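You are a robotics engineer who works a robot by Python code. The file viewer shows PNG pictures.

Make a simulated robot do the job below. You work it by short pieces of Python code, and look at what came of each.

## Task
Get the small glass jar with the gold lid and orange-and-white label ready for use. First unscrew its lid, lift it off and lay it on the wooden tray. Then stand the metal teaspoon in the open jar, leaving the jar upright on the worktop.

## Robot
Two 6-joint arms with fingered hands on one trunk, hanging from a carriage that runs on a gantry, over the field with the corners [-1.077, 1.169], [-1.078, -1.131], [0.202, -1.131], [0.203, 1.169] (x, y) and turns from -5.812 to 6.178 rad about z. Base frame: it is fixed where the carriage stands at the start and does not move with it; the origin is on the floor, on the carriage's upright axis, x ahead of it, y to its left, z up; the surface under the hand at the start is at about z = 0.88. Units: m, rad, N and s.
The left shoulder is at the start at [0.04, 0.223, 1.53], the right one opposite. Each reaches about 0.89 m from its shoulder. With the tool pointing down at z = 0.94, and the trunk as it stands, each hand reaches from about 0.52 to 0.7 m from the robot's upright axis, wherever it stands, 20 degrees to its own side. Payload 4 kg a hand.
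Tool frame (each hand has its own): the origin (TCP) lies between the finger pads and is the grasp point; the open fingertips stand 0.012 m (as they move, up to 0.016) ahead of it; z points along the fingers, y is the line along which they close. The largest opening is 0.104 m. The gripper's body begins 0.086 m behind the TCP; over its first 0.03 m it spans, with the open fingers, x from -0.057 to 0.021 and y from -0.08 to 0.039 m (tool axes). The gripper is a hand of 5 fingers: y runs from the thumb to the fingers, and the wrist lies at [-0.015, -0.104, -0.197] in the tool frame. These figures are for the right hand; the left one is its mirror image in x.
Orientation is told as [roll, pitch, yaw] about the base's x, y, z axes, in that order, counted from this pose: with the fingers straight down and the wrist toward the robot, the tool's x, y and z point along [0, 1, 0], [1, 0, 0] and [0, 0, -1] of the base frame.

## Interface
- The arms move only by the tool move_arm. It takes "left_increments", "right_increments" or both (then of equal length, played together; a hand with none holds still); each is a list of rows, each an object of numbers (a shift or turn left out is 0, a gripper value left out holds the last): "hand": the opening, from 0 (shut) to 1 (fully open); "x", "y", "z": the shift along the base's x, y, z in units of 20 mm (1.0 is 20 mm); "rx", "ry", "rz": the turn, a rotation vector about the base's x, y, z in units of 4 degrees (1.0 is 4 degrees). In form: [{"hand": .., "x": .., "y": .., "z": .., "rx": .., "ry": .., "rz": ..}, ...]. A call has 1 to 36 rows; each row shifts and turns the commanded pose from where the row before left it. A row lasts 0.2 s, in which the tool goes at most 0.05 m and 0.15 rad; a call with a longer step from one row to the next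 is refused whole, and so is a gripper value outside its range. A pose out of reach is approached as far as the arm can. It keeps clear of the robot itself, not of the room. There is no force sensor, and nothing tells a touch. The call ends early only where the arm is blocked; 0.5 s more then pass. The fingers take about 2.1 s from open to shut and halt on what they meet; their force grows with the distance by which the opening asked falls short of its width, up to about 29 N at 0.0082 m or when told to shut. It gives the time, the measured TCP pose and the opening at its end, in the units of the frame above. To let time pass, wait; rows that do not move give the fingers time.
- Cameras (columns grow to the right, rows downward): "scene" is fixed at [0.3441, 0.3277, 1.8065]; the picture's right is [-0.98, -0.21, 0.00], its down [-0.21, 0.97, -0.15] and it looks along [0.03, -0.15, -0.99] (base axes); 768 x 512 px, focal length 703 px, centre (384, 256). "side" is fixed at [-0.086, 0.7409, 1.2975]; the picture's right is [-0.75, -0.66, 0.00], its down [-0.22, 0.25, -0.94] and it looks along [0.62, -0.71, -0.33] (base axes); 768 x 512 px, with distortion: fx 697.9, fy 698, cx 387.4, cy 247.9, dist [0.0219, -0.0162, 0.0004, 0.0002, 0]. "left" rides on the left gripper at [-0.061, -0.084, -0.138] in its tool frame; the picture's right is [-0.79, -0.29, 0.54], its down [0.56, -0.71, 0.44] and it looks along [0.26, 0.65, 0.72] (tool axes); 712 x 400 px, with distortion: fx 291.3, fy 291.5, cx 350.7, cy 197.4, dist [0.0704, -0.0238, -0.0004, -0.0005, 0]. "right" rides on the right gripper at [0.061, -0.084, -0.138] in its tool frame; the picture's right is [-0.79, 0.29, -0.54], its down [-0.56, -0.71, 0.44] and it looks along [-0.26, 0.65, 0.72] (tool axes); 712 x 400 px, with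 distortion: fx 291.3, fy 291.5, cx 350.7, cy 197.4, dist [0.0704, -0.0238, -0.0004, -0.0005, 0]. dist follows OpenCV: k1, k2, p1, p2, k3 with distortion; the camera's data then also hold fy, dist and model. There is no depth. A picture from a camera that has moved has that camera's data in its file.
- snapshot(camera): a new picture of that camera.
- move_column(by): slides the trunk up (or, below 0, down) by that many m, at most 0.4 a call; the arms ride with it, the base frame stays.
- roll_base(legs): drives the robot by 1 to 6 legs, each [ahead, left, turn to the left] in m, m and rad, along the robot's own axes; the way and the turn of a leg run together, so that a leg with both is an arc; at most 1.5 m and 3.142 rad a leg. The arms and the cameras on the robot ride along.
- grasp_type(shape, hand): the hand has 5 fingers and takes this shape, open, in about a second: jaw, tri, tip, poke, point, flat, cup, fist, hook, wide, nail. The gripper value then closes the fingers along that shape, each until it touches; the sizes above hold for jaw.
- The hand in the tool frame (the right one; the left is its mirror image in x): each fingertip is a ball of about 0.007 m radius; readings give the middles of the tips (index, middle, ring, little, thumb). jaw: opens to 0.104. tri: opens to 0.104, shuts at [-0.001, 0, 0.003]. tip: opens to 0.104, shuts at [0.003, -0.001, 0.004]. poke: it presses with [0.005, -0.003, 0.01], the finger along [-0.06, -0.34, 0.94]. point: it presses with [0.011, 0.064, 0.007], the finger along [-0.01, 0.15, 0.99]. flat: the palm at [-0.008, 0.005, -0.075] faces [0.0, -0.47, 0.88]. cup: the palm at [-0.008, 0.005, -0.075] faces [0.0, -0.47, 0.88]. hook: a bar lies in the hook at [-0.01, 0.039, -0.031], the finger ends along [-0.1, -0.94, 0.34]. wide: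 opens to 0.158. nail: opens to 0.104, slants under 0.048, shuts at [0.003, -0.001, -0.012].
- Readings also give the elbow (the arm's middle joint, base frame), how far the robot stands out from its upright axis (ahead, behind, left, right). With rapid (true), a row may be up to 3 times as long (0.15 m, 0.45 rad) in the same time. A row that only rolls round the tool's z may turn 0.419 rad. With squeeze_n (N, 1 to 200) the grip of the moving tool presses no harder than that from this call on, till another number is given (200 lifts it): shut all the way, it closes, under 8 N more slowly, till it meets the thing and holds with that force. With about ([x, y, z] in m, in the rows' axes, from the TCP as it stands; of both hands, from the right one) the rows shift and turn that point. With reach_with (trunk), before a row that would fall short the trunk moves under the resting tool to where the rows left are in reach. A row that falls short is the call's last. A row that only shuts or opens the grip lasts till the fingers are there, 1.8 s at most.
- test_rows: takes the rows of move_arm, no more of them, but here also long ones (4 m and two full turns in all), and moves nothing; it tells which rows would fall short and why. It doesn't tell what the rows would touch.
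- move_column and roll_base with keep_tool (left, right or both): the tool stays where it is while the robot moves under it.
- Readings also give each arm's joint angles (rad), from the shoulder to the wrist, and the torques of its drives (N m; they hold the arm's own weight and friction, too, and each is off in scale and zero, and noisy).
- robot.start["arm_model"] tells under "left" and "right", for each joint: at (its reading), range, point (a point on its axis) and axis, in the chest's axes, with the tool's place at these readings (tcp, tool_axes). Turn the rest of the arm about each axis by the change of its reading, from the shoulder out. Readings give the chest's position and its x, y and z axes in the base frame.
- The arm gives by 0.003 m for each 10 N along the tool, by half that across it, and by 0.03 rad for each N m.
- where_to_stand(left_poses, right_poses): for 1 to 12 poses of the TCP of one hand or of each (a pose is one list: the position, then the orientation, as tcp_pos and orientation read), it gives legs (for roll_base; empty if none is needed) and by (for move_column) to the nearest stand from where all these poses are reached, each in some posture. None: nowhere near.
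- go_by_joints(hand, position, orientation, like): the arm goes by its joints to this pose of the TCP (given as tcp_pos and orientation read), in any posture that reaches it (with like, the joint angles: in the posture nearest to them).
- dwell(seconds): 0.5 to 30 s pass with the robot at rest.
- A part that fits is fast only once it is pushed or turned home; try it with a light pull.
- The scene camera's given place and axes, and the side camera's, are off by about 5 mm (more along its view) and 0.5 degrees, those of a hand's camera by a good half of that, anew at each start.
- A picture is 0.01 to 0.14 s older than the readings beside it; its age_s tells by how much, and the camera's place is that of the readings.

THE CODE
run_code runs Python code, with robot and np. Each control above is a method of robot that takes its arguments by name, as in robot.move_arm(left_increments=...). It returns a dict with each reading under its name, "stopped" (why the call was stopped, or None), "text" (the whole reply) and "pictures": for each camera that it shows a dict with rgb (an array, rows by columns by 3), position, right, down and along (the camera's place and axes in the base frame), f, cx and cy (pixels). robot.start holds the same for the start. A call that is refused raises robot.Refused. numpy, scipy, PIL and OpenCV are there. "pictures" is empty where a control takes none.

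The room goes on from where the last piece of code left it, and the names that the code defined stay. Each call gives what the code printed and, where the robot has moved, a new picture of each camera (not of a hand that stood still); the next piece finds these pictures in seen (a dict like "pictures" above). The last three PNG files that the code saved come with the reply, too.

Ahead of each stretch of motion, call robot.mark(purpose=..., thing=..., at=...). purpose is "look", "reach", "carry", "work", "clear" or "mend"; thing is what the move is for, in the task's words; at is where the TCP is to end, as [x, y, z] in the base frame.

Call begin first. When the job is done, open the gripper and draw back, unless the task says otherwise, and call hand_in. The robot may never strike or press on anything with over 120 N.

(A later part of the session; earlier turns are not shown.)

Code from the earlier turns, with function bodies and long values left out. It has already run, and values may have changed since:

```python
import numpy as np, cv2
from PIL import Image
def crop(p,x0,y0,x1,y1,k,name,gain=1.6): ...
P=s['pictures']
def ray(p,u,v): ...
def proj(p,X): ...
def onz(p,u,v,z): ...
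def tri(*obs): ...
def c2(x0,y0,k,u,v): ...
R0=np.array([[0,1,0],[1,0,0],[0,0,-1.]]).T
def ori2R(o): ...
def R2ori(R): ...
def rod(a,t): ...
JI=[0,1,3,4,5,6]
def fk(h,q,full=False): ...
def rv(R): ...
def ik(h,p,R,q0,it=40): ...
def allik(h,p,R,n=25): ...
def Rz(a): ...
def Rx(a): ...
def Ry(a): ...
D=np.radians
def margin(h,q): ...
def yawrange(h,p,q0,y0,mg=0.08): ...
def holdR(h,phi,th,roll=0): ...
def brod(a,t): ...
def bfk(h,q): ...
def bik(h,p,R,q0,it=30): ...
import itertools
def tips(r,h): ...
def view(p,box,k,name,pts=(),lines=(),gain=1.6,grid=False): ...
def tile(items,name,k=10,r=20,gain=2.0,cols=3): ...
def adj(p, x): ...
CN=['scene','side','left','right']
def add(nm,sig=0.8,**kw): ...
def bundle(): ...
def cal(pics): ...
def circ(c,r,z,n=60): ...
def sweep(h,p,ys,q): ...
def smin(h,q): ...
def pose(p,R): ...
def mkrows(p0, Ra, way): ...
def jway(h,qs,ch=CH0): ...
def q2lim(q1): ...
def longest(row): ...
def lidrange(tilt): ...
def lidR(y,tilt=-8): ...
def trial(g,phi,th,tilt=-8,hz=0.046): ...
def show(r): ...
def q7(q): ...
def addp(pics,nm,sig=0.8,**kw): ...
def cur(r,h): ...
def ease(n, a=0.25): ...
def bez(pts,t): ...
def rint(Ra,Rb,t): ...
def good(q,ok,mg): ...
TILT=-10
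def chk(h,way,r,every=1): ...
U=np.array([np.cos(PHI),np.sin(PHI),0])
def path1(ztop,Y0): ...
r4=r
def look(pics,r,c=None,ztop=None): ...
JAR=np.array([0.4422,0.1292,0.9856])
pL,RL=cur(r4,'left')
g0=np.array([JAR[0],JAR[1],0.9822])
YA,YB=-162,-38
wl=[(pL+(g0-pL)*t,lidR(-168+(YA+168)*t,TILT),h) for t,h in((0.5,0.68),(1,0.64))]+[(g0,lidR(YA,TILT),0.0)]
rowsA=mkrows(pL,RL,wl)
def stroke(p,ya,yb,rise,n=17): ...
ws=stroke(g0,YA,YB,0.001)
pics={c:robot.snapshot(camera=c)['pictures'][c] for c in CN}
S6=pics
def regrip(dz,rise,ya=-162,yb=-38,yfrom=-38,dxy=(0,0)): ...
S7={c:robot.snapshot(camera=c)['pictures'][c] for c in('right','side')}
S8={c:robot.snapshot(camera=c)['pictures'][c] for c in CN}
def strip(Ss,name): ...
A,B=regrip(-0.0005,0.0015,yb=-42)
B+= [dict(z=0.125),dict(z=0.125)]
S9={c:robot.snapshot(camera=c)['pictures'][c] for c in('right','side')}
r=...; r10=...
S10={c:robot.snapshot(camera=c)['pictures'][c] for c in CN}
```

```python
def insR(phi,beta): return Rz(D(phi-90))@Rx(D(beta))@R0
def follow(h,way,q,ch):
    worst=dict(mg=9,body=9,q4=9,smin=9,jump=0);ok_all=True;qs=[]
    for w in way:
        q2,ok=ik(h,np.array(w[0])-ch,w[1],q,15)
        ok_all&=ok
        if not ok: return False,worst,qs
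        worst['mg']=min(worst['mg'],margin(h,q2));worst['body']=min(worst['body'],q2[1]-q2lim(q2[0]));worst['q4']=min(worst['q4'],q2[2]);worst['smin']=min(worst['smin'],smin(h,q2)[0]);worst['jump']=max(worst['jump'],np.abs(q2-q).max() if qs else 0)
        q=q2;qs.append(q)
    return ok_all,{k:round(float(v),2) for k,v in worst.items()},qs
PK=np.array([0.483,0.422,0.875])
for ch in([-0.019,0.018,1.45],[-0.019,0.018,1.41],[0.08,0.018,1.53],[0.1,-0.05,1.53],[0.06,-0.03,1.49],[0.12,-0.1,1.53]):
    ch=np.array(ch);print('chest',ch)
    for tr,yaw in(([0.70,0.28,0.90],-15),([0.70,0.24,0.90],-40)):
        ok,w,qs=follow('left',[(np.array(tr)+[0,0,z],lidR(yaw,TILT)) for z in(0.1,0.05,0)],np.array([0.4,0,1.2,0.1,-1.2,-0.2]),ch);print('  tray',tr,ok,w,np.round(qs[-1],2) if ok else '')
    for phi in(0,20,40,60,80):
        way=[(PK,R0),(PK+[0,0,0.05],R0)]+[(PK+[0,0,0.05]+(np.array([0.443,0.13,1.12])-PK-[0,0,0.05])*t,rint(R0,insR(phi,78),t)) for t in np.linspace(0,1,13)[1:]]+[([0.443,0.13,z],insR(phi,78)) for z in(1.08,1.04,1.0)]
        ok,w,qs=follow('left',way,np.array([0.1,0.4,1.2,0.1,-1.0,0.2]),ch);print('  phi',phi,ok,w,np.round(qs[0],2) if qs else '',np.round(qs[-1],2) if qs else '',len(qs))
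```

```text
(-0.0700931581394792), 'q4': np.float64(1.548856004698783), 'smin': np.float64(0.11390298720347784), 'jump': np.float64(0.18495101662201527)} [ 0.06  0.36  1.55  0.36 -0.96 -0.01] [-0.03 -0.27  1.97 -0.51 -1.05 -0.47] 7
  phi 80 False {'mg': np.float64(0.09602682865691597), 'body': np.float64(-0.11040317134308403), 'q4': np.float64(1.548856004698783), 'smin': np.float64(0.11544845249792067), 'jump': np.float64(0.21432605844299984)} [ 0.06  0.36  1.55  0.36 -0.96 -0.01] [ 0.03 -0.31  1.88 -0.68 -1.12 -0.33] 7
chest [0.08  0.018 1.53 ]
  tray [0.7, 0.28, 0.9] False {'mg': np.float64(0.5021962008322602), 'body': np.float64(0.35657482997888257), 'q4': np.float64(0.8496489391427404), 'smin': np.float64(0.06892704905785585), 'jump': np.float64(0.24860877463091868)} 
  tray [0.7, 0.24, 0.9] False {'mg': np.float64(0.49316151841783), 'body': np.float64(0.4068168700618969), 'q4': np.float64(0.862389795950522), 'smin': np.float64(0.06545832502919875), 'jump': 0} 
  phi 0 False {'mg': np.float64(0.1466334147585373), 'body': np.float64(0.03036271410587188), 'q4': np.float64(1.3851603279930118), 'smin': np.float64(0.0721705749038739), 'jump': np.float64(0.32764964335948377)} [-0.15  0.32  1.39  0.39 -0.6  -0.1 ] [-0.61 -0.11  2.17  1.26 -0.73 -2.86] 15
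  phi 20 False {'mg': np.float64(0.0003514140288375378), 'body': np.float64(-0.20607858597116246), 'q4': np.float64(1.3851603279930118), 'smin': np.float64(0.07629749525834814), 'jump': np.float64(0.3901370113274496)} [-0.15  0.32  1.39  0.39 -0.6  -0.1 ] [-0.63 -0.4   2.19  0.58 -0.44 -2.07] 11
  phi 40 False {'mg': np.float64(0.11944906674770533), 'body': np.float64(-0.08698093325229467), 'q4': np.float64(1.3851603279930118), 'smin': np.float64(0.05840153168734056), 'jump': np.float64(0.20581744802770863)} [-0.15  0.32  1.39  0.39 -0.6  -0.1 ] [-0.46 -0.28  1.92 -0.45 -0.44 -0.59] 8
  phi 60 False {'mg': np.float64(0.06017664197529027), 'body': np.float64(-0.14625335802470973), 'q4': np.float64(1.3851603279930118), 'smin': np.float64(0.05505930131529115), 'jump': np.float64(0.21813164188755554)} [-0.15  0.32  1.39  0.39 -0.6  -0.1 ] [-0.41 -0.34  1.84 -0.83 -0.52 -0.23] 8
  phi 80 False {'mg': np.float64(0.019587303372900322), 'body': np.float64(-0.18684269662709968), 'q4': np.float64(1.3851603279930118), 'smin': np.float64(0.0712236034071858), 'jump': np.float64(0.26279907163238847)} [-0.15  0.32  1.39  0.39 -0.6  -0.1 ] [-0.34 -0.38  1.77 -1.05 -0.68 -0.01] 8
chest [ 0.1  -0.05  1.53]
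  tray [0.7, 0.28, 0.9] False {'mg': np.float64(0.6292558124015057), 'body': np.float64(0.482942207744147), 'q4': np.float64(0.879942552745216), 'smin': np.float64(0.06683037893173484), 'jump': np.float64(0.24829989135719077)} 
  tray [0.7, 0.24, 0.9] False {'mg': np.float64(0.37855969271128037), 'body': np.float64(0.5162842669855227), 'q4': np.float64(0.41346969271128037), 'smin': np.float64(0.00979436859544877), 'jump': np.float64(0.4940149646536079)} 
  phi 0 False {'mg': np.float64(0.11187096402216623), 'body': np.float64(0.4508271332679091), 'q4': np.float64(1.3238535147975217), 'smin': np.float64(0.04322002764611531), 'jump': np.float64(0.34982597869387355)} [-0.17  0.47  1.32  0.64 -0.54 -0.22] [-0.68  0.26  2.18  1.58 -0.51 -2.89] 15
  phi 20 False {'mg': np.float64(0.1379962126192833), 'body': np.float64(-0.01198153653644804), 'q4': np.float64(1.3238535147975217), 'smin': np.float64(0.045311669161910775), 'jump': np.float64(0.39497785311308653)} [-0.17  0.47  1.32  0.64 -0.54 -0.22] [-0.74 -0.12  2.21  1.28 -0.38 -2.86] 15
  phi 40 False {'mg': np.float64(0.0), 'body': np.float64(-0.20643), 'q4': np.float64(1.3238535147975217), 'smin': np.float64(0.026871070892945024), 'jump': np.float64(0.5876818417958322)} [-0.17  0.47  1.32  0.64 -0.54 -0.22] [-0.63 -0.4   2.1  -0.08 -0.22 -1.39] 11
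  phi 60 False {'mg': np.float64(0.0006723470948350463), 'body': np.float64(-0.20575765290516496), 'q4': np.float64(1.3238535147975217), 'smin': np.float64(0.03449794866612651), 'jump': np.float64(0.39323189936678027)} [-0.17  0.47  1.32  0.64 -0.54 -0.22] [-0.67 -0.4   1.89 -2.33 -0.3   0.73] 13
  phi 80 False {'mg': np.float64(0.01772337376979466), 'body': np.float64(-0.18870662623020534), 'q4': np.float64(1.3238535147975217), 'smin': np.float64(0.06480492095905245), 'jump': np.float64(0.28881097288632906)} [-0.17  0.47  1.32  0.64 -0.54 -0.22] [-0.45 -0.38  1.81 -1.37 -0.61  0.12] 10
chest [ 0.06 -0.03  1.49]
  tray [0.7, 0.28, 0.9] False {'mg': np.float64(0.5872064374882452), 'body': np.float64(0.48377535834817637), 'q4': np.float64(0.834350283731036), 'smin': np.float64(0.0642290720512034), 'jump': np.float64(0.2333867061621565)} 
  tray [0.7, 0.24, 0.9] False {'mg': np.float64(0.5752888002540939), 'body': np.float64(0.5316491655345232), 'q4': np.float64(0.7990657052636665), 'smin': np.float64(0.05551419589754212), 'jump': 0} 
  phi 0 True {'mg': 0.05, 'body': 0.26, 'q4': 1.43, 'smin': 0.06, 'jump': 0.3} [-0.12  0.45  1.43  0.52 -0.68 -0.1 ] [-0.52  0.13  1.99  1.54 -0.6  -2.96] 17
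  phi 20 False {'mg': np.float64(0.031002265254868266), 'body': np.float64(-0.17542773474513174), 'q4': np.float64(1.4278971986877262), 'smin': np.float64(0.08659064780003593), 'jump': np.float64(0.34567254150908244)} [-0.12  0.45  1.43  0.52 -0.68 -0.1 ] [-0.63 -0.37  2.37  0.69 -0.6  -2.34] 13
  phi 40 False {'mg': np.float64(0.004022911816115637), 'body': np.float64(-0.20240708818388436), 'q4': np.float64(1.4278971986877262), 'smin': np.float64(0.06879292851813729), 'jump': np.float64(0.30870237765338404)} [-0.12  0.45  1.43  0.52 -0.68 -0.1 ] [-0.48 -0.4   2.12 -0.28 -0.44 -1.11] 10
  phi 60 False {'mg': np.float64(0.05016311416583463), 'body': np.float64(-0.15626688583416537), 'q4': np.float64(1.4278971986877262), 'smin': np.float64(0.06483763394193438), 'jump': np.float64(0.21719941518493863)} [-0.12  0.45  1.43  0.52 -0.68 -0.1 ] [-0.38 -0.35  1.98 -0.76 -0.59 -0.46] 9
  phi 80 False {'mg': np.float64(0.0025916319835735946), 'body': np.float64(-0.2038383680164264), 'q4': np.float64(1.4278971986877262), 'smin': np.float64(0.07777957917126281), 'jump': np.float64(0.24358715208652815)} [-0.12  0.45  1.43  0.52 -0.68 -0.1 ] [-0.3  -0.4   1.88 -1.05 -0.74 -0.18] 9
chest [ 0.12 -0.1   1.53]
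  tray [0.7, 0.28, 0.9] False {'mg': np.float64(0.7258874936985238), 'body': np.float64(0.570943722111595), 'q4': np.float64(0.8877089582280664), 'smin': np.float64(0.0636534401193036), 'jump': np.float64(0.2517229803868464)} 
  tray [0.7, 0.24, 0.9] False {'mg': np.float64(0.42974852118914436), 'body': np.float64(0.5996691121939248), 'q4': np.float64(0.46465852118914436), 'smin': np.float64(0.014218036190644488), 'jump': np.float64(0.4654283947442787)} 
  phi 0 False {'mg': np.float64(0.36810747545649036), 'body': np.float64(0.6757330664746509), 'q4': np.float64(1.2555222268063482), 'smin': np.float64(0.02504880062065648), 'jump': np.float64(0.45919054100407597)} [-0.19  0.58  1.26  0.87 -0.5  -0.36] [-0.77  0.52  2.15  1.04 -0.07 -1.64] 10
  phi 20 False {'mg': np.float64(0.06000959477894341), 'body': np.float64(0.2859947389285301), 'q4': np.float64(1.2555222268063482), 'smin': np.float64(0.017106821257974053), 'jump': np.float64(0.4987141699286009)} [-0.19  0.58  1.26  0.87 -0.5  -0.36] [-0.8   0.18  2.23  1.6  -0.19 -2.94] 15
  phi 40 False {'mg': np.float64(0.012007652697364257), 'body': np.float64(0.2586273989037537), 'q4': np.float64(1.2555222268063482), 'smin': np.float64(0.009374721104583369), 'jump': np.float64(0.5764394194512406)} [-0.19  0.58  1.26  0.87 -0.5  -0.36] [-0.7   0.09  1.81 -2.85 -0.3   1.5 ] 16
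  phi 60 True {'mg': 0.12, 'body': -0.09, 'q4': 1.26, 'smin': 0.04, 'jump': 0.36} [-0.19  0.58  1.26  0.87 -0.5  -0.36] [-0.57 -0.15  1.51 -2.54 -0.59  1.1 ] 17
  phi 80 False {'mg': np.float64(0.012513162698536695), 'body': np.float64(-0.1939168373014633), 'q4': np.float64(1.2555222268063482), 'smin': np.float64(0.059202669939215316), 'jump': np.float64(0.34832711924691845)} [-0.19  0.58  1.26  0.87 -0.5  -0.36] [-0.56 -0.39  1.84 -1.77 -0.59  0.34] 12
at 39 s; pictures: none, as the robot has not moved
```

```python
C=np.array(list(itertools.product([-0.06,-0.019,0.02,0.06,0.1,0.14],[0.06,0.018,-0.03,-0.08,-0.13,-0.18],[1.53,1.49,1.45,1.41,1.37,1.33])));n=len(C)
def bpose(p,R,seed,it=20):
    q,ok,mg=bik('left',np.array(p)-C,np.tile(R,(n,1,1)),np.broadcast_to(seed,(n,6)).copy(),it)
    return q,ok&(mg>0.1)&(q[:,2]>0.45)&(q[:,1]>q2lim(q[:,0])+0.03)
qt,okt=bpose([0.69,0.27,0.90],lidR(-10,TILT),[0.4,0,1.2,0.1,-1.2,-0.2])
qp,okp=bpose(PK,R0,[0.1,0.4,1.4,0.3,-1.0,0.0])
res=[[] for _ in C];QI={}
for phi in range(-40,81,10):
    okb=np.zeros(n,bool)
    for seed in([-0.3,0.1,1.9,1.0,-0.7,-2.4],[-0.2,-0.1,1.8,0,-0.7,-1.3],[-0.2,0,1.7,-1.3,-0.7,0]):
        q,ok=bpose([0.443,0.13,1.0],insR(phi,76),seed)
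        ok&=(q[:,4]<-0.3)
        q2=q
        for z in(1.04,1.08,1.115):
            q3,o=bpose([0.443,0.13,z],insR(phi,76),q2,8);ok&=o&(np.abs(q3-q2).max(1)<0.5)&(q3[:,4]<-0.3);q2=q3
        for i in np.where(ok&~okb)[0]:res[i].append(phi);QI[i,phi]=(q[i],q2[i])
        okb|=ok
for i in range(n):
    if okt[i] and okp[i] and res[i]: print(C[i],'tray q4 %.2f'%qt[i,2],res[i],np.round(QI[i,res[i][len(res[i])//2]][0],2))
print(okt.sum(),okp.sum(),sum(map(bool,res)))
```

```text
[-0.019  0.06   1.37 ] tray q4 0.74 [-40, -30] [-0.11  0.05  2.08  1.27 -1.28 -2.5 ]
[-0.019  0.06   1.33 ] tray q4 0.91 [-40, -30] [-0.09  0.05  2.18  1.24 -1.32 -2.38]
[-0.019  0.018  1.37 ] tray q4 0.70 [-40, -30] [-0.12  0.24  2.07  1.44 -1.19 -2.5 ]
[-0.019  0.018  1.33 ] tray q4 0.88 [-40, -30] [-0.1   0.26  2.17  1.41 -1.19 -2.37]
[-0.019 -0.03   1.37 ] tray q4 0.59 [-40, -30, -20] [-0.13  0.44  2.03  1.64 -1.09 -2.55]
[-0.019 -0.03   1.33 ] tray q4 0.81 [-40, -30] [-0.12  0.5   2.13  1.63 -1.05 -2.43]
[-0.019 -0.08   1.33 ] tray q4 0.66 [-40, -30, -20] [-0.14  0.73  2.05  1.9  -0.95 -2.56]
[0.02 0.06 1.45] tray q4 0.67 [-40, -30, -20] [-0.22  0.06  1.94  1.36 -1.21 -2.76]
[0.02 0.06 1.41] tray q4 0.90 [-40, -30] [-0.23  0.06  2.07  1.32 -1.23 -2.64]
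[0.02 0.06 1.37] tray q4 1.06 [-40] [-0.13  0.15  2.09  1.43 -1.38 -2.55]
[0.02  0.018 1.45 ] tray q4 0.63 [-40, -30, -20, -10] [-0.31  0.13  2.    1.39 -1.   -2.72]
[0.02  0.018 1.41 ] tray q4 0.88 [-40, -30] [-0.24  0.24  2.05  1.48 -1.14 -2.64]
[0.02  0.018 1.37 ] tray q4 1.04 [-40] [-0.14  0.34  2.07  1.6  -1.29 -2.58]
[0.02  0.018 1.33 ] tray q4 1.17 [-40] [-0.12  0.39  2.18  1.61 -1.26 -2.45]
[ 0.02 -0.03  1.45] tray q4 0.48 [-40, -30, -20, -10] [-0.32  0.33  1.97  1.59 -0.92 -2.76]
[ 0.02 -0.03  1.41] tray q4 0.81 [-40, -30] [-0.25  0.45  2.01  1.69 -1.05 -2.7 ]
[ 0.02 -0.03  1.37] tray q4 0.99 [-40, -30] [-0.25  0.51  2.13  1.68 -1.   -2.57]
[ 0.02 -0.03  1.33] tray q4 1.12 [-40] [-0.14  0.62  2.12  1.84 -1.14 -2.55]
[ 0.02 -0.08  1.41] tray q4 0.66 [-40, -30, -20] [-0.25  0.64  1.93  1.92 -1.   -2.81]
[ 0.02 -0.08  1.37] tray q4 0.89 [-40, -30] [-0.27  0.74  2.05  1.96 -0.91 -2.72]
[ 0.02 -0.08  1.33] tray q4 1.04 [-40, -30] [-0.28  0.87  2.15  2.02 -0.81 -2.65]
[0.06 0.06 1.49] tray q4 0.79 [-20] [-0.39 -0.01  1.94  1.34 -1.02 -2.9 ]
[0.06 0.06 1.45] tray q4 1.01 [-40, -30] [-0.34  0.07  2.03  1.37 -1.19 -2.78]
[0.06 0.06 1.41] tray q4 1.17 [-40] [-0.25  0.15  2.08  1.45 -1.35 -2.68]
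[0.06  0.018 1.49 ] tray q4 0.76 [-20, -10] [-0.47  0.04  1.99  1.39 -0.82 -2.88]
[0.06  0.018 1.45 ] tray q4 0.99 [-40, -30] [-0.34  0.24  2.01  1.54 -1.11 -2.8 ]
[0.06  0.018 1.41 ] tray q4 1.15 [-40] [-0.26  0.34  2.06  1.63 -1.26 -2.71]
[ 0.06 -0.03  1.49] tray q4 0.67 [0] [-0.53  0.12  2.01  1.45 -0.61 -2.86]
[ 0.06 -0.03  1.45] tray q4 0.93 [-40, -30, -20] [-0.35  0.44  1.97  1.74 -1.04 -2.86]
[ 0.06 -0.03  1.41] tray q4 1.11 [-40] [-0.27  0.53  2.    1.83 -1.18 -2.79]
[ 0.06 -0.03  1.37] tray q4 1.25 [-40] [-0.28  0.62  2.12  1.87 -1.1  -2.7 ]
[0.1  0.06 1.45] tray q4 1.23 [-40] [-0.36  0.15  2.04  1.48 -1.32 -2.83]
[0.1   0.018 1.45 ] tray q4 1.22 [-40] [-0.36  0.32  2.01  1.65 -1.24 -2.86]
[ 0.1  -0.03  1.41] tray q4 1.33 [-40] [-0.4   0.61  2.09  1.88 -1.09 -2.85]
[ 0.14 -0.18  1.49] tray q4 0.83 [30, 40, 50, 60] [-0.73  0.19  1.75 -2.34 -0.43  1.18]
[ 0.14 -0.18  1.45] tray q4 1.07 [30, 40] [-0.81  0.38  1.9  -2.32 -0.35  1.25]
119 203 107
at 39 s; pictures: none, as the robot has not moved
```

```python
Q=cal(P)
def trayrect(z,x0=0.6365,x1=0.892,y0=0.0905,y1=0.468):
    c=[[x0,y0],[x1,y0],[x1,y1],[x0,y1],[x0,y0]]
    return np.array([[*(np.array(a)+(np.array(b)-a)*t),z] for a,b in zip(c,c[1:]) for t in np.linspace(0,1,12)])
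view(Q['side'],(100,220,330,320),5,'a.png',gain=3.5)
view(Q['right'],(170,0,350,120),6,'b.png',gain=3)
view(Q['scene'],(0,85,220,165),5,'c.png',gain=4)
```

```text
at 39 s; pictures: a.png, b.png, c.png
```

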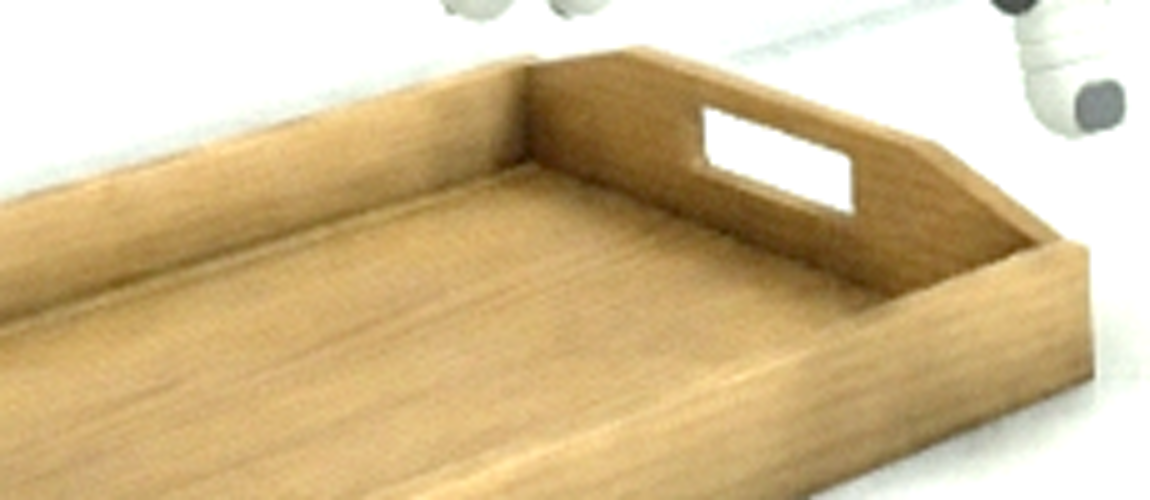

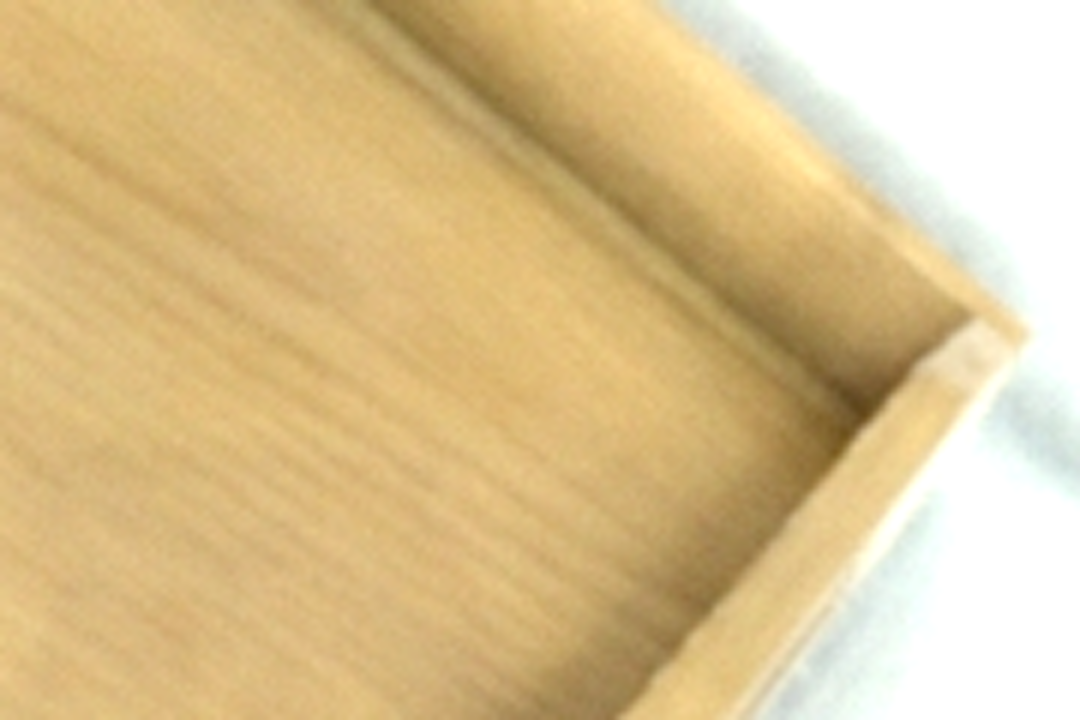

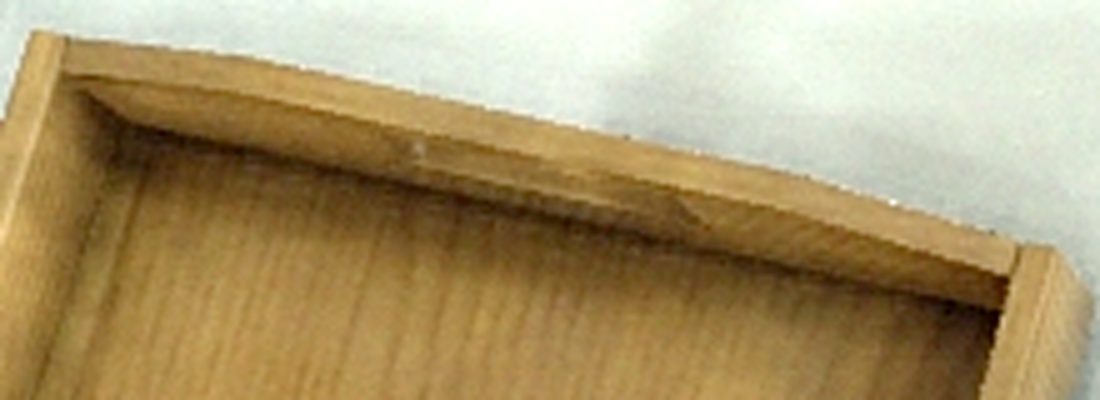

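```python
print('floor corner',tri((Q['side'],*c2(100,220,5,530,160)),(Q['scene'],*c2(0,85,5,125,122))))
print('top inner',tri((Q['side'],*c2(100,220,5,528,64)),(Q['scene'],*c2(0,85,5,60,77)),(Q['right'],*c2(170,0,6,975,315))))
for z in(0.884,0.887,0.890,0.893):
    print(z,'end edge y: side',onz(Q['side'],*c2(100,220,5,888,299),z)[1],'scene',onz(Q['scene'],*c2(0,85,5,997,313),z)[1],'| far edge x: side',onz(Q['side'],*c2(100,220,5,300,232),z)[0],'scene',onz(Q['scene'],*c2(0,85,5,55,310),z)[0],'right',onz(Q['right'],*c2(170,0,6,650,235),z)[0])
CHn=np.array([-0.0193,0.0182,1.5297])
pL=np.array([0.4425,0.1296,0.9918]);RL=lidR(-42,TILT)
TR=np.array([0.695,0.27,1.08])
wl=[(pL+[0,0,0.006],RL),(pL+[0,0,0.016],RL)]+[(bez([pL+[0,0,0.016],pL+[0.01,0.01,0.075],TR-[0.09,0.04,0],TR],t),lidR(-42+24*t,TILT)) for t in ease(14,0.25)]
chk('left',wl,r10,3)
CH2=CHn-[0,0,0.16]
print(follow('left',[(np.r_[TR[:2],z],lidR(-18,TILT)) for z in(0.92,0.9)],np.array([0.4,0,1.2,0.1,-1.2,-0.2]),CH2))
pR,RR_=cur(r10,'right')
for PARK,Rp in(([0.46,-0.13,1.17],holdR('right',D(70),D(30))),([0.47,-0.10,1.17],holdR('right',D(85),D(25)))):
    wr=[(bez([pR,pR-U*0.10+[0,0,0.01],[0.47,-0.06,1.02],PARK],t),rint(RR_,Rp,t**2)) for t in ease(13,0.25)]
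    chk('right',wr,r10,2)
```

```text
floor corner (array([0.8912, 0.0909, 0.8898]), [0.0001, 0.0001])
top inner (array([0.8897, 0.0907, 0.9248]), [0.0014, 0.0015, 0.0001])
0.884 end edge y: side 0.0842112851318817 scene 0.0900140735066878 | far edge x: side 0.9032310929581348 scene 0.8975339490567249 right 0.8999460449313521
0.887 end edge y: side 0.08895472748224575 scene 0.09078261450860195 | far edge x: side 0.8960417560791089 scene 0.8957301897840197 right 0.8953288190248064
0.89 end edge y: side 0.0936981698326097 scene 0.0915511555105161 | far edge x: side 0.888852419200083 scene 0.8939264305113147 right 0.8907115931182608
0.893 end edge y: side 0.09844161218297365 scene 0.09231969651243019 | far edge x: side 0.881663082321057 scene 0.8921226712386096 right 0.8860943672117151
1 [0.4425 0.1296 0.9978] True [ 0.1  -0.17  1.66  0.38 -1.37 -0.69] body 0.025
4 [0.4453 0.1319 1.017 ] True [ 0.1  -0.18  1.71  0.36 -1.41 -0.65] body 0.019
7 [0.487  0.1583 1.0505] True [ 0.2  -0.12  1.7   0.37 -1.43 -0.51] body 0.079
10 [0.5684 0.2052 1.0713] True [ 0.41 -0.    1.45  0.42 -1.35 -0.41] body 0.223
13 [0.6598 0.2534 1.0794] True [ 0.72  0.07  0.97  0.46 -1.15 -0.41] body 0.414
16 [0.695 0.27  1.08 ] True [ 0.91  0.08  0.62  0.49 -1.   -0.46] body 0.463
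(True, {'mg': 0.39, 'body': 0.46, 'q4': 0.42, 'smin': 0.02, 'jump': 0.19}, [array([ 0.9073,  0.0835,  0.6158,  0.4852, -0.9978, -0.4626]), array([ 0.9763,  0.0827,  0.421 ,  0.5256, -0.8885, -0.5403])])
1 [0.4449 0.125  0.9399] True [ 0.4  -0.18  0.55  1.58 -0.89 -0.78] body 0.037
3 [0.4509 0.0882 0.9474] True [ 0.3  -0.14  0.77  1.5  -0.92 -0.62] body 0.053
5 [0.4586 0.0305 0.9724] True [ 0.17 -0.08  1.11  1.39 -0.94 -0.37] body 0.118
7 [ 0.4631 -0.0242  1.0143] True [ 0.03 -0.02  1.45  1.26 -0.91 -0.1 ] body 0.178
9 [ 0.4642 -0.0752  1.0741] True [-0.09  0.03  1.79  1.02 -0.88  0.24] body 0.222
11 [ 0.4617 -0.1165  1.1426] True [-0.16  0.03  2.07  0.7  -0.92  0.58] body 0.227
13 [ 0.46 -0.13  1.17] True [-0.17  0.02  2.17  0.58 -0.96  0.68] body 0.216
1 [0.4449 0.125  0.9399] True [ 0.4  -0.18  0.55  1.58 -0.89 -0.78] body 0.037
3 [0.451  0.0883 0.9474] True [ 0.31 -0.14  0.76  1.5  -0.93 -0.62] body 0.057
5 [0.459  0.0317 0.9724] True [ 0.2  -0.07  1.06  1.42 -0.97 -0.4 ] body 0.125
7 [ 0.4648 -0.0192  1.0143] True [ 0.09  0.    1.36  1.33 -0.98 -0.17] body 0.196
9 [ 0.4685 -0.0622  1.0741] True [ 0.    0.07  1.67  1.21 -0.98  0.11] body 0.262
11 [ 0.4699 -0.0918  1.1426] True [-0.04  0.11  1.94  1.03 -1.01  0.4 ] body 0.309
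13 [ 0.47 -0.1   1.17] True [-0.05  0.12  2.03  0.95 -1.03  0.5 ] body 0.319
at 39 s; pictures: none, as the robot has not moved
```

```python
TR=np.array([0.695,0.27,1.09])
wl=[(pL+[0,0,0.005],RL),(pL+[0,0,0.015],RL)]+[(bez([pL+[0,0,0.015],pL+[0.01,0.01,0.08],TR-[0.09,0.04,0],TR],t),lidR(-42+24*t,TILT)) for t in ease(19,0.25)]
PARK,Rp=np.array([0.47,-0.08,1.17]),holdR('right',D(85),D(25))
wr=[(pR,RR_)]*3+[(pR,RR_,1.0)]*5+[(bez([pR,pR-U*0.11+[0,0,0.008],[0.47,-0.05,1.02],PARK],t),rint(RR_,Rp,t**2)) for t in ease(13,0.25)]
rowsL=mkrows(pL,RL,wl);rowsR=mkrows(pR,RR_,wr)
print(len(rowsL),len(rowsR),max(np.linalg.norm([x['x'],x['y'],x['z']])*.02 for x in rowsL+rowsR))
t=robot.test_rows(left_increments=rowsL,right_increments=rowsR)['text'];print(t)
if t.startswith('every row'):
    robot.mark(purpose='carry',thing='gold lid to the wooden tray',at=[0.695,0.27,0.903])
    r=robot.move_arm(left_increments=rowsL,right_increments=rowsR);show(r);r11=r
```

```text
21 21 0.039627943563601685
every row is in reach
left fingertips at the last pose, as now bent (base frame): [[0.725, 0.25, 1.088], [0.729, 0.268, 1.085], [0.703, 0.307, 1.149], [0.705, 0.324, 1.153], [0.663, 0.279, 1.087]]
right fingertips at the last pose, as now bent (base frame): [[0.506, -0.076, 1.176], [0.506, -0.084, 1.159], [0.506, -0.096, 1.143], [0.497, -0.115, 1.129], [0.429, -0.074, 1.168]]
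t 43.5
stopped None
left_tcp_pos [0.6944, 0.2697, 1.091]
left_orientation [-0.176, -0.003, -0.319]
left_width 0.0448
left_fingertips [[-0.0091, 0.0338, 0.0038], [0.01, 0.0303, 0.0039], [0.0272, -0.0045, -0.065], [0.0437, -0.0068, -0.0707], [0.0001, -0.033, 0.0036]]
left_joint angles [0.892, 0.086, 0.0, 0.679, 0.478, -1.042, -0.442]
left_joint torques [20.28, 0.46, -0.18, 6.14, -0.19, 0.45, 0.08]
right_tcp_pos [0.469, -0.0799, 1.1695]
right_orientation [1.133, 0.006, -0.094]
right_width 0.1011
right_fingertips [[0.0105, 0.0571, 0.0028], [-0.0098, 0.0592, 0.0036], [-0.031, 0.0584, 0.001], [-0.0552, 0.055, -0.0183], [-0.0001, -0.0602, 0.0017]]
right_joint angles [-0.047, 0.037, 0.0, 2.039, 0.878, -1.073, 0.494]
right_joint torques [8.27, -0.27, 0.32, 8.58, 0.16, 0.93, -0.05]
chest position [-0.0195, 0.0183, 1.5285]
at 43 s; pictures: scene, right, left, side
```

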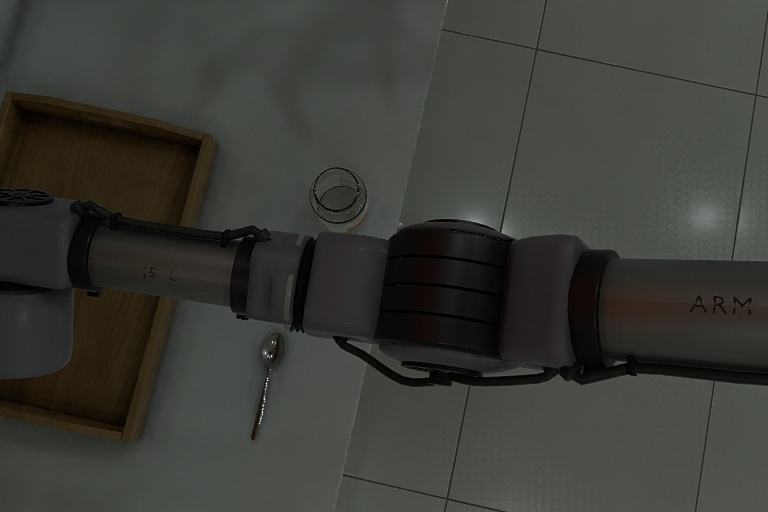

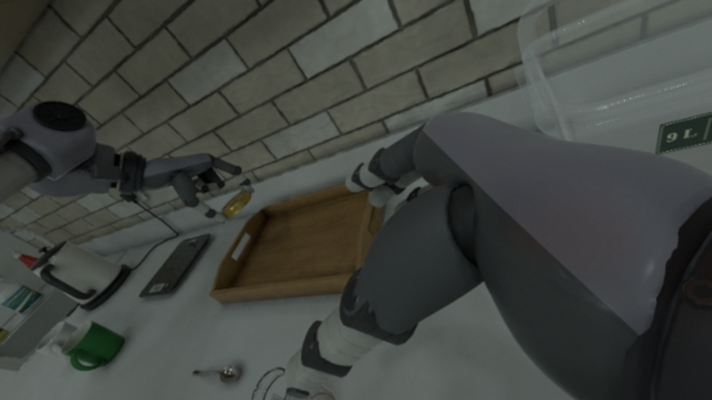

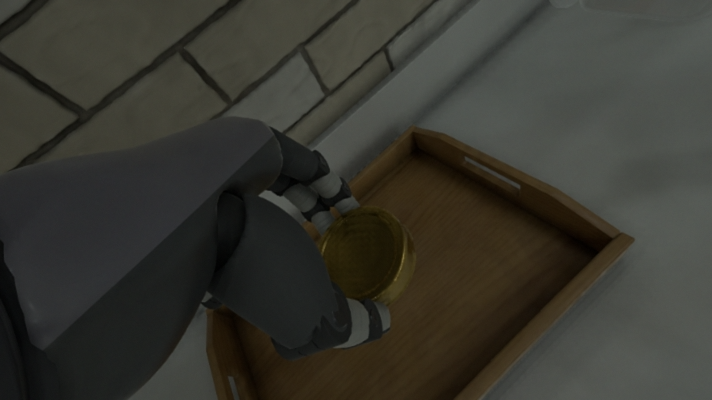

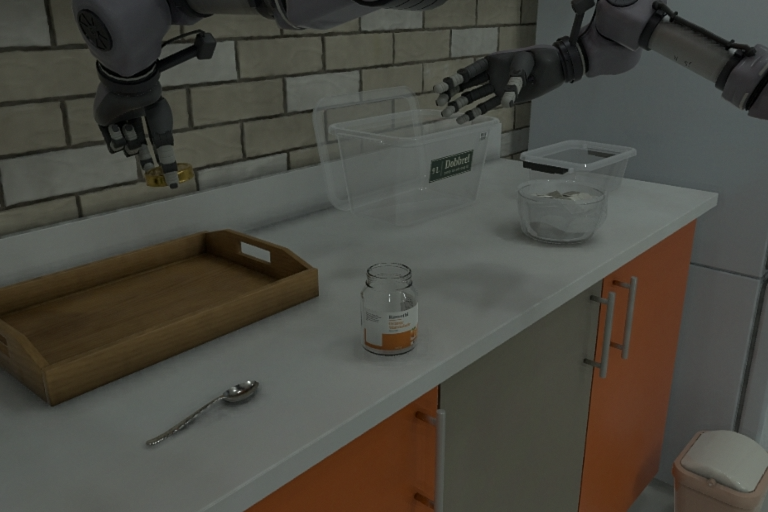

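```python
S11=dict(seen);Qx=cal(S11);p,R=cur(r11,'left')
c=p+[0,0,0.003];Ts=[tips(r11,'left')[[0,1,4]]]
ls=[circ(c,0.0293,c[2]),circ(c,0.0293,c[2]-0.014)]
a=view(Qx['side'],(130,140,210,200),8,None,Ts,ls,gain=2.2);b=view(Qx['right'],(200,165,280,225),8,None,Ts,ls,gain=2.5)
d=view(Qx['left'],(290,190,450,340),4,None,Ts,ls,gain=3);e=view(Qx['side'],(130,140,210,215),8,None,gain=2.5)
Image.fromarray(np.vstack([np.hstack([a,b]),np.hstack([d,e])])).save('a.png')
M=np.array([0.4422,0.1292,0.983]);ls=[circ(M,0.027,M[2]),circ(M,0.024,M[2])]
view(Qx['scene'],(295,150,385,240),10,'b.png',lines=ls);view(Qx['side'],(345,250,435,360),9,'c.png',lines=ls)
for h in('left','right'):print(fk(h,np.array(r11[h+'_joint angles'])[JI],True)[2]+CHn-[0,0,0.17])
```

```text
[[0.0207 0.1705 1.3597]
 [0.0207 0.2412 1.3597]
 [0.3065 0.2707 1.1679]
 [0.4051 0.279  1.138 ]
 [0.6109 0.3499 1.1126]
 [0.64   0.3323 1.0694]]
[[ 0.0207 -0.1342  1.3597]
 [ 0.0207 -0.2048  1.3597]
 [ 0.0348 -0.2175  1.0147]
 [ 0.1373 -0.2169  1.0275]
 [ 0.3488 -0.2549  1.0709]
 [ 0.3853 -0.2183  1.0522]]
at 43 s; pictures: a.png, b.png, c.png
```

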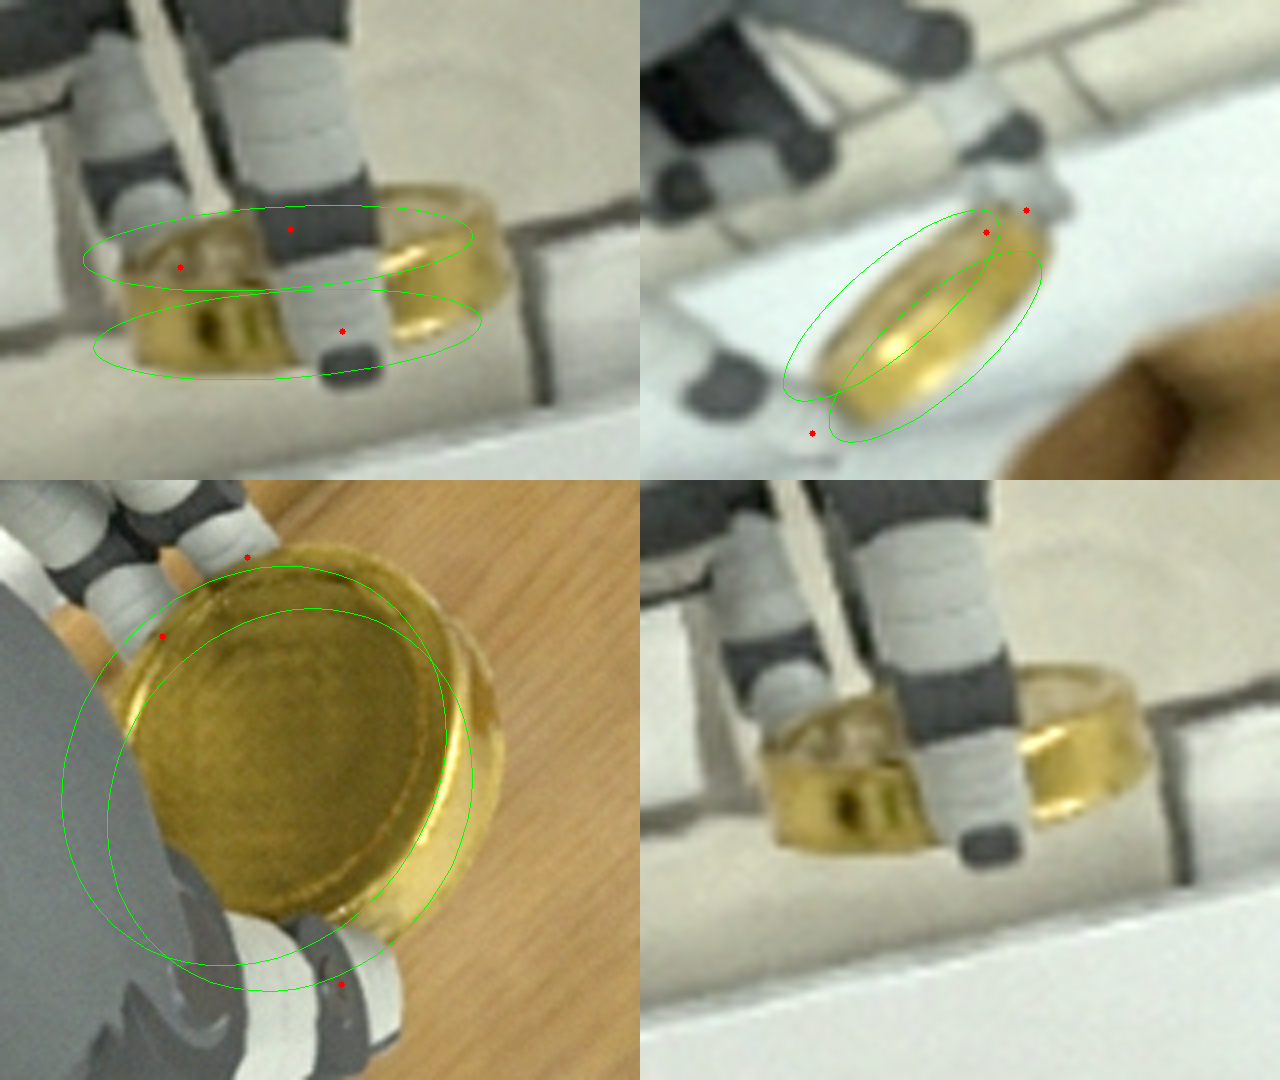

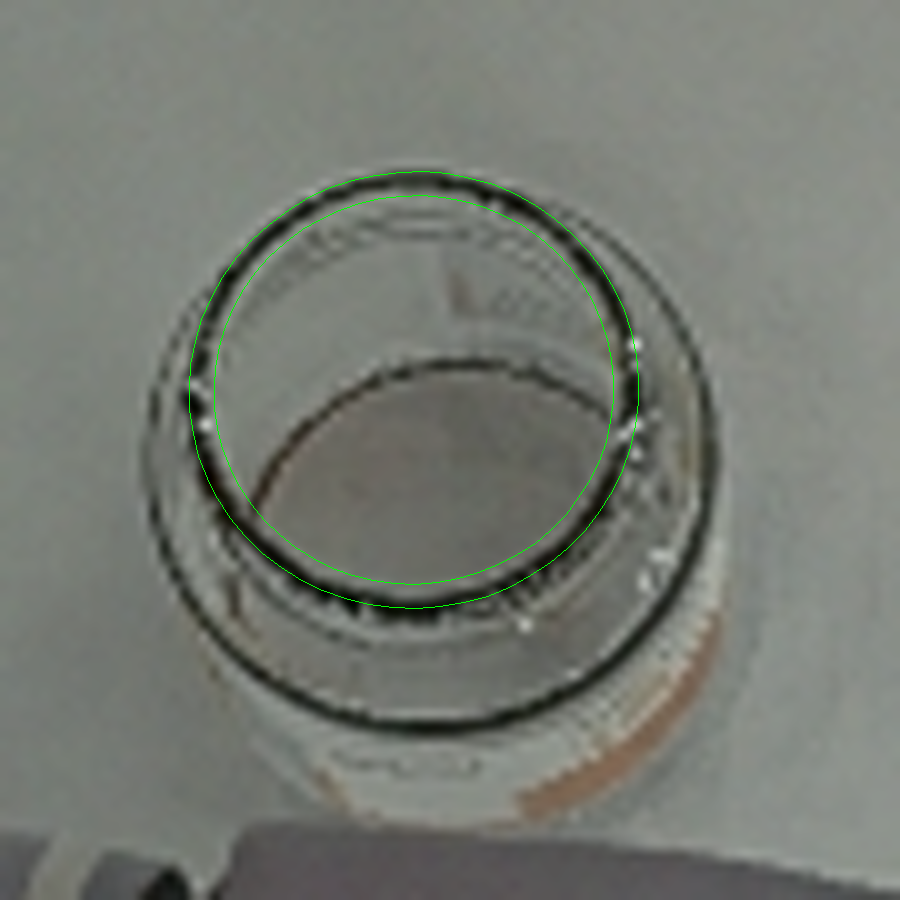

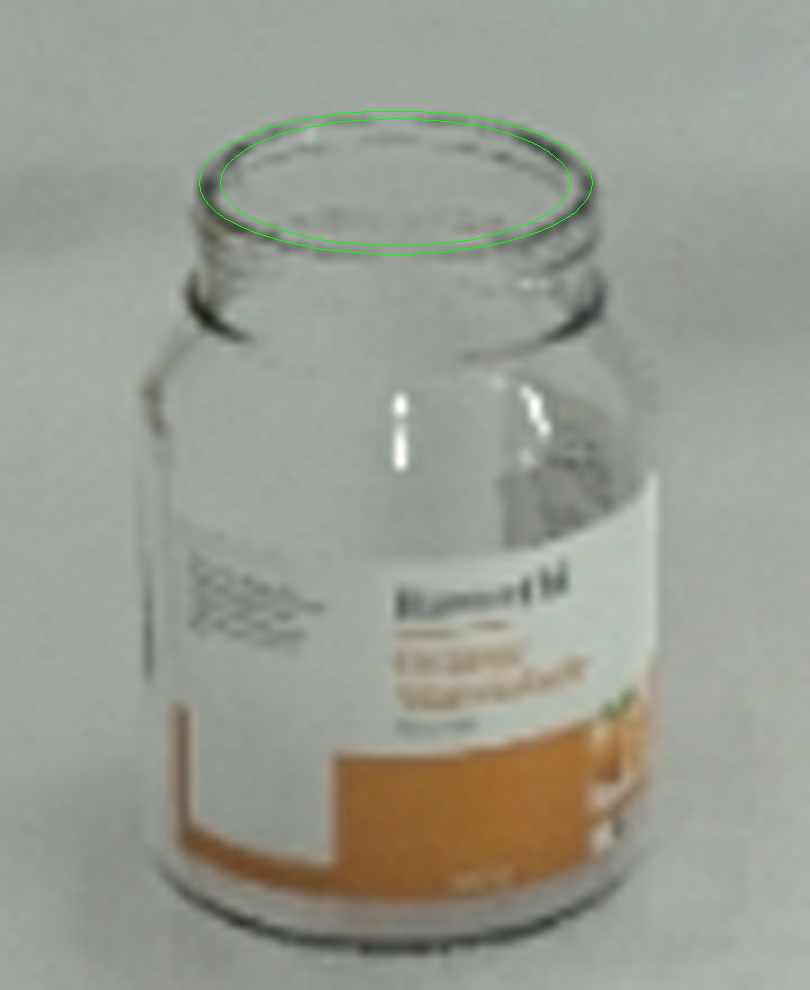

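```python
robot.mark(purpose='carry',thing='gold lid to the wooden tray',at=[0.695,0.27,0.902])
wl=[(TR-[0,0,0.007*t],lidR(-18,TILT+6*t)) for t in(0.5,1)]
r=robot.move_arm(left_increments=mkrows(TR,lidR(-18,TILT),wl),squeeze_n=12);print(r['left_width'],r['left_fingertips'],r['left_tcp_pos'])
r=robot.move_column(by=-0.17);show(r);r12=r
S12={c:robot.snapshot(camera=c)['pictures'][c] for c in CN};Qx=cal(S12)
view(Qx['side'],(120,230,260,340),7,'a.png',[tips(r12,'left')],gain=2.5)
view(Qx['left'],(270,150,470,370),4,'b.png',gain=3)
```

```text
0.0494 [[-0.0093, 0.0343, 0.0033], [0.0102, 0.0319, 0.0042], [0.0272, -0.0045, -0.065], [0.0437, -0.0068, -0.0707], [-0.0012, -0.0341, 0.0036]] [0.694, 0.2688, 1.0818]
t 47.1
stopped None
left_tcp_pos [0.6954, 0.2696, 0.9146]
left_orientation [-0.07, 0.001, -0.312]
left_width 0.0506
left_fingertips [[-0.0093, 0.0343, 0.0033], [0.0102, 0.0319, 0.0042], [0.0272, -0.0045, -0.065], [0.0437, -0.0068, -0.0707], [-0.0012, -0.0341, 0.0036]]
left_joint angles [0.843, 0.047, 0.0, 0.742, 0.342, -1.007, -0.41]
left_joint torques [20.67, 0.41, -0.33, 5.68, -0.18, 0.58, -0.03]
right_tcp_pos [0.4699, -0.0798, 0.9993]
right_orientation [1.134, 0.006, -0.092]
right_width 0.1011
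right_fingertips [[0.0105, 0.0571, 0.0028], [-0.0098, 0.0592, 0.0036], [-0.031, 0.0584, 0.001], [-0.0552, 0.055, -0.0183], [-0.0001, -0.0602, 0.0017]]
right_joint angles [-0.045, 0.038, 0.0, 2.037, 0.881, -1.072, 0.492]
right_joint torques [8.15, -0.37, 0.52, 8.24, 0.19, 0.9, -0.08]
chest position [-0.0195, 0.0187, 1.3596]
at 47 s; pictures: scene, right, left, side, a.png, b.png
```

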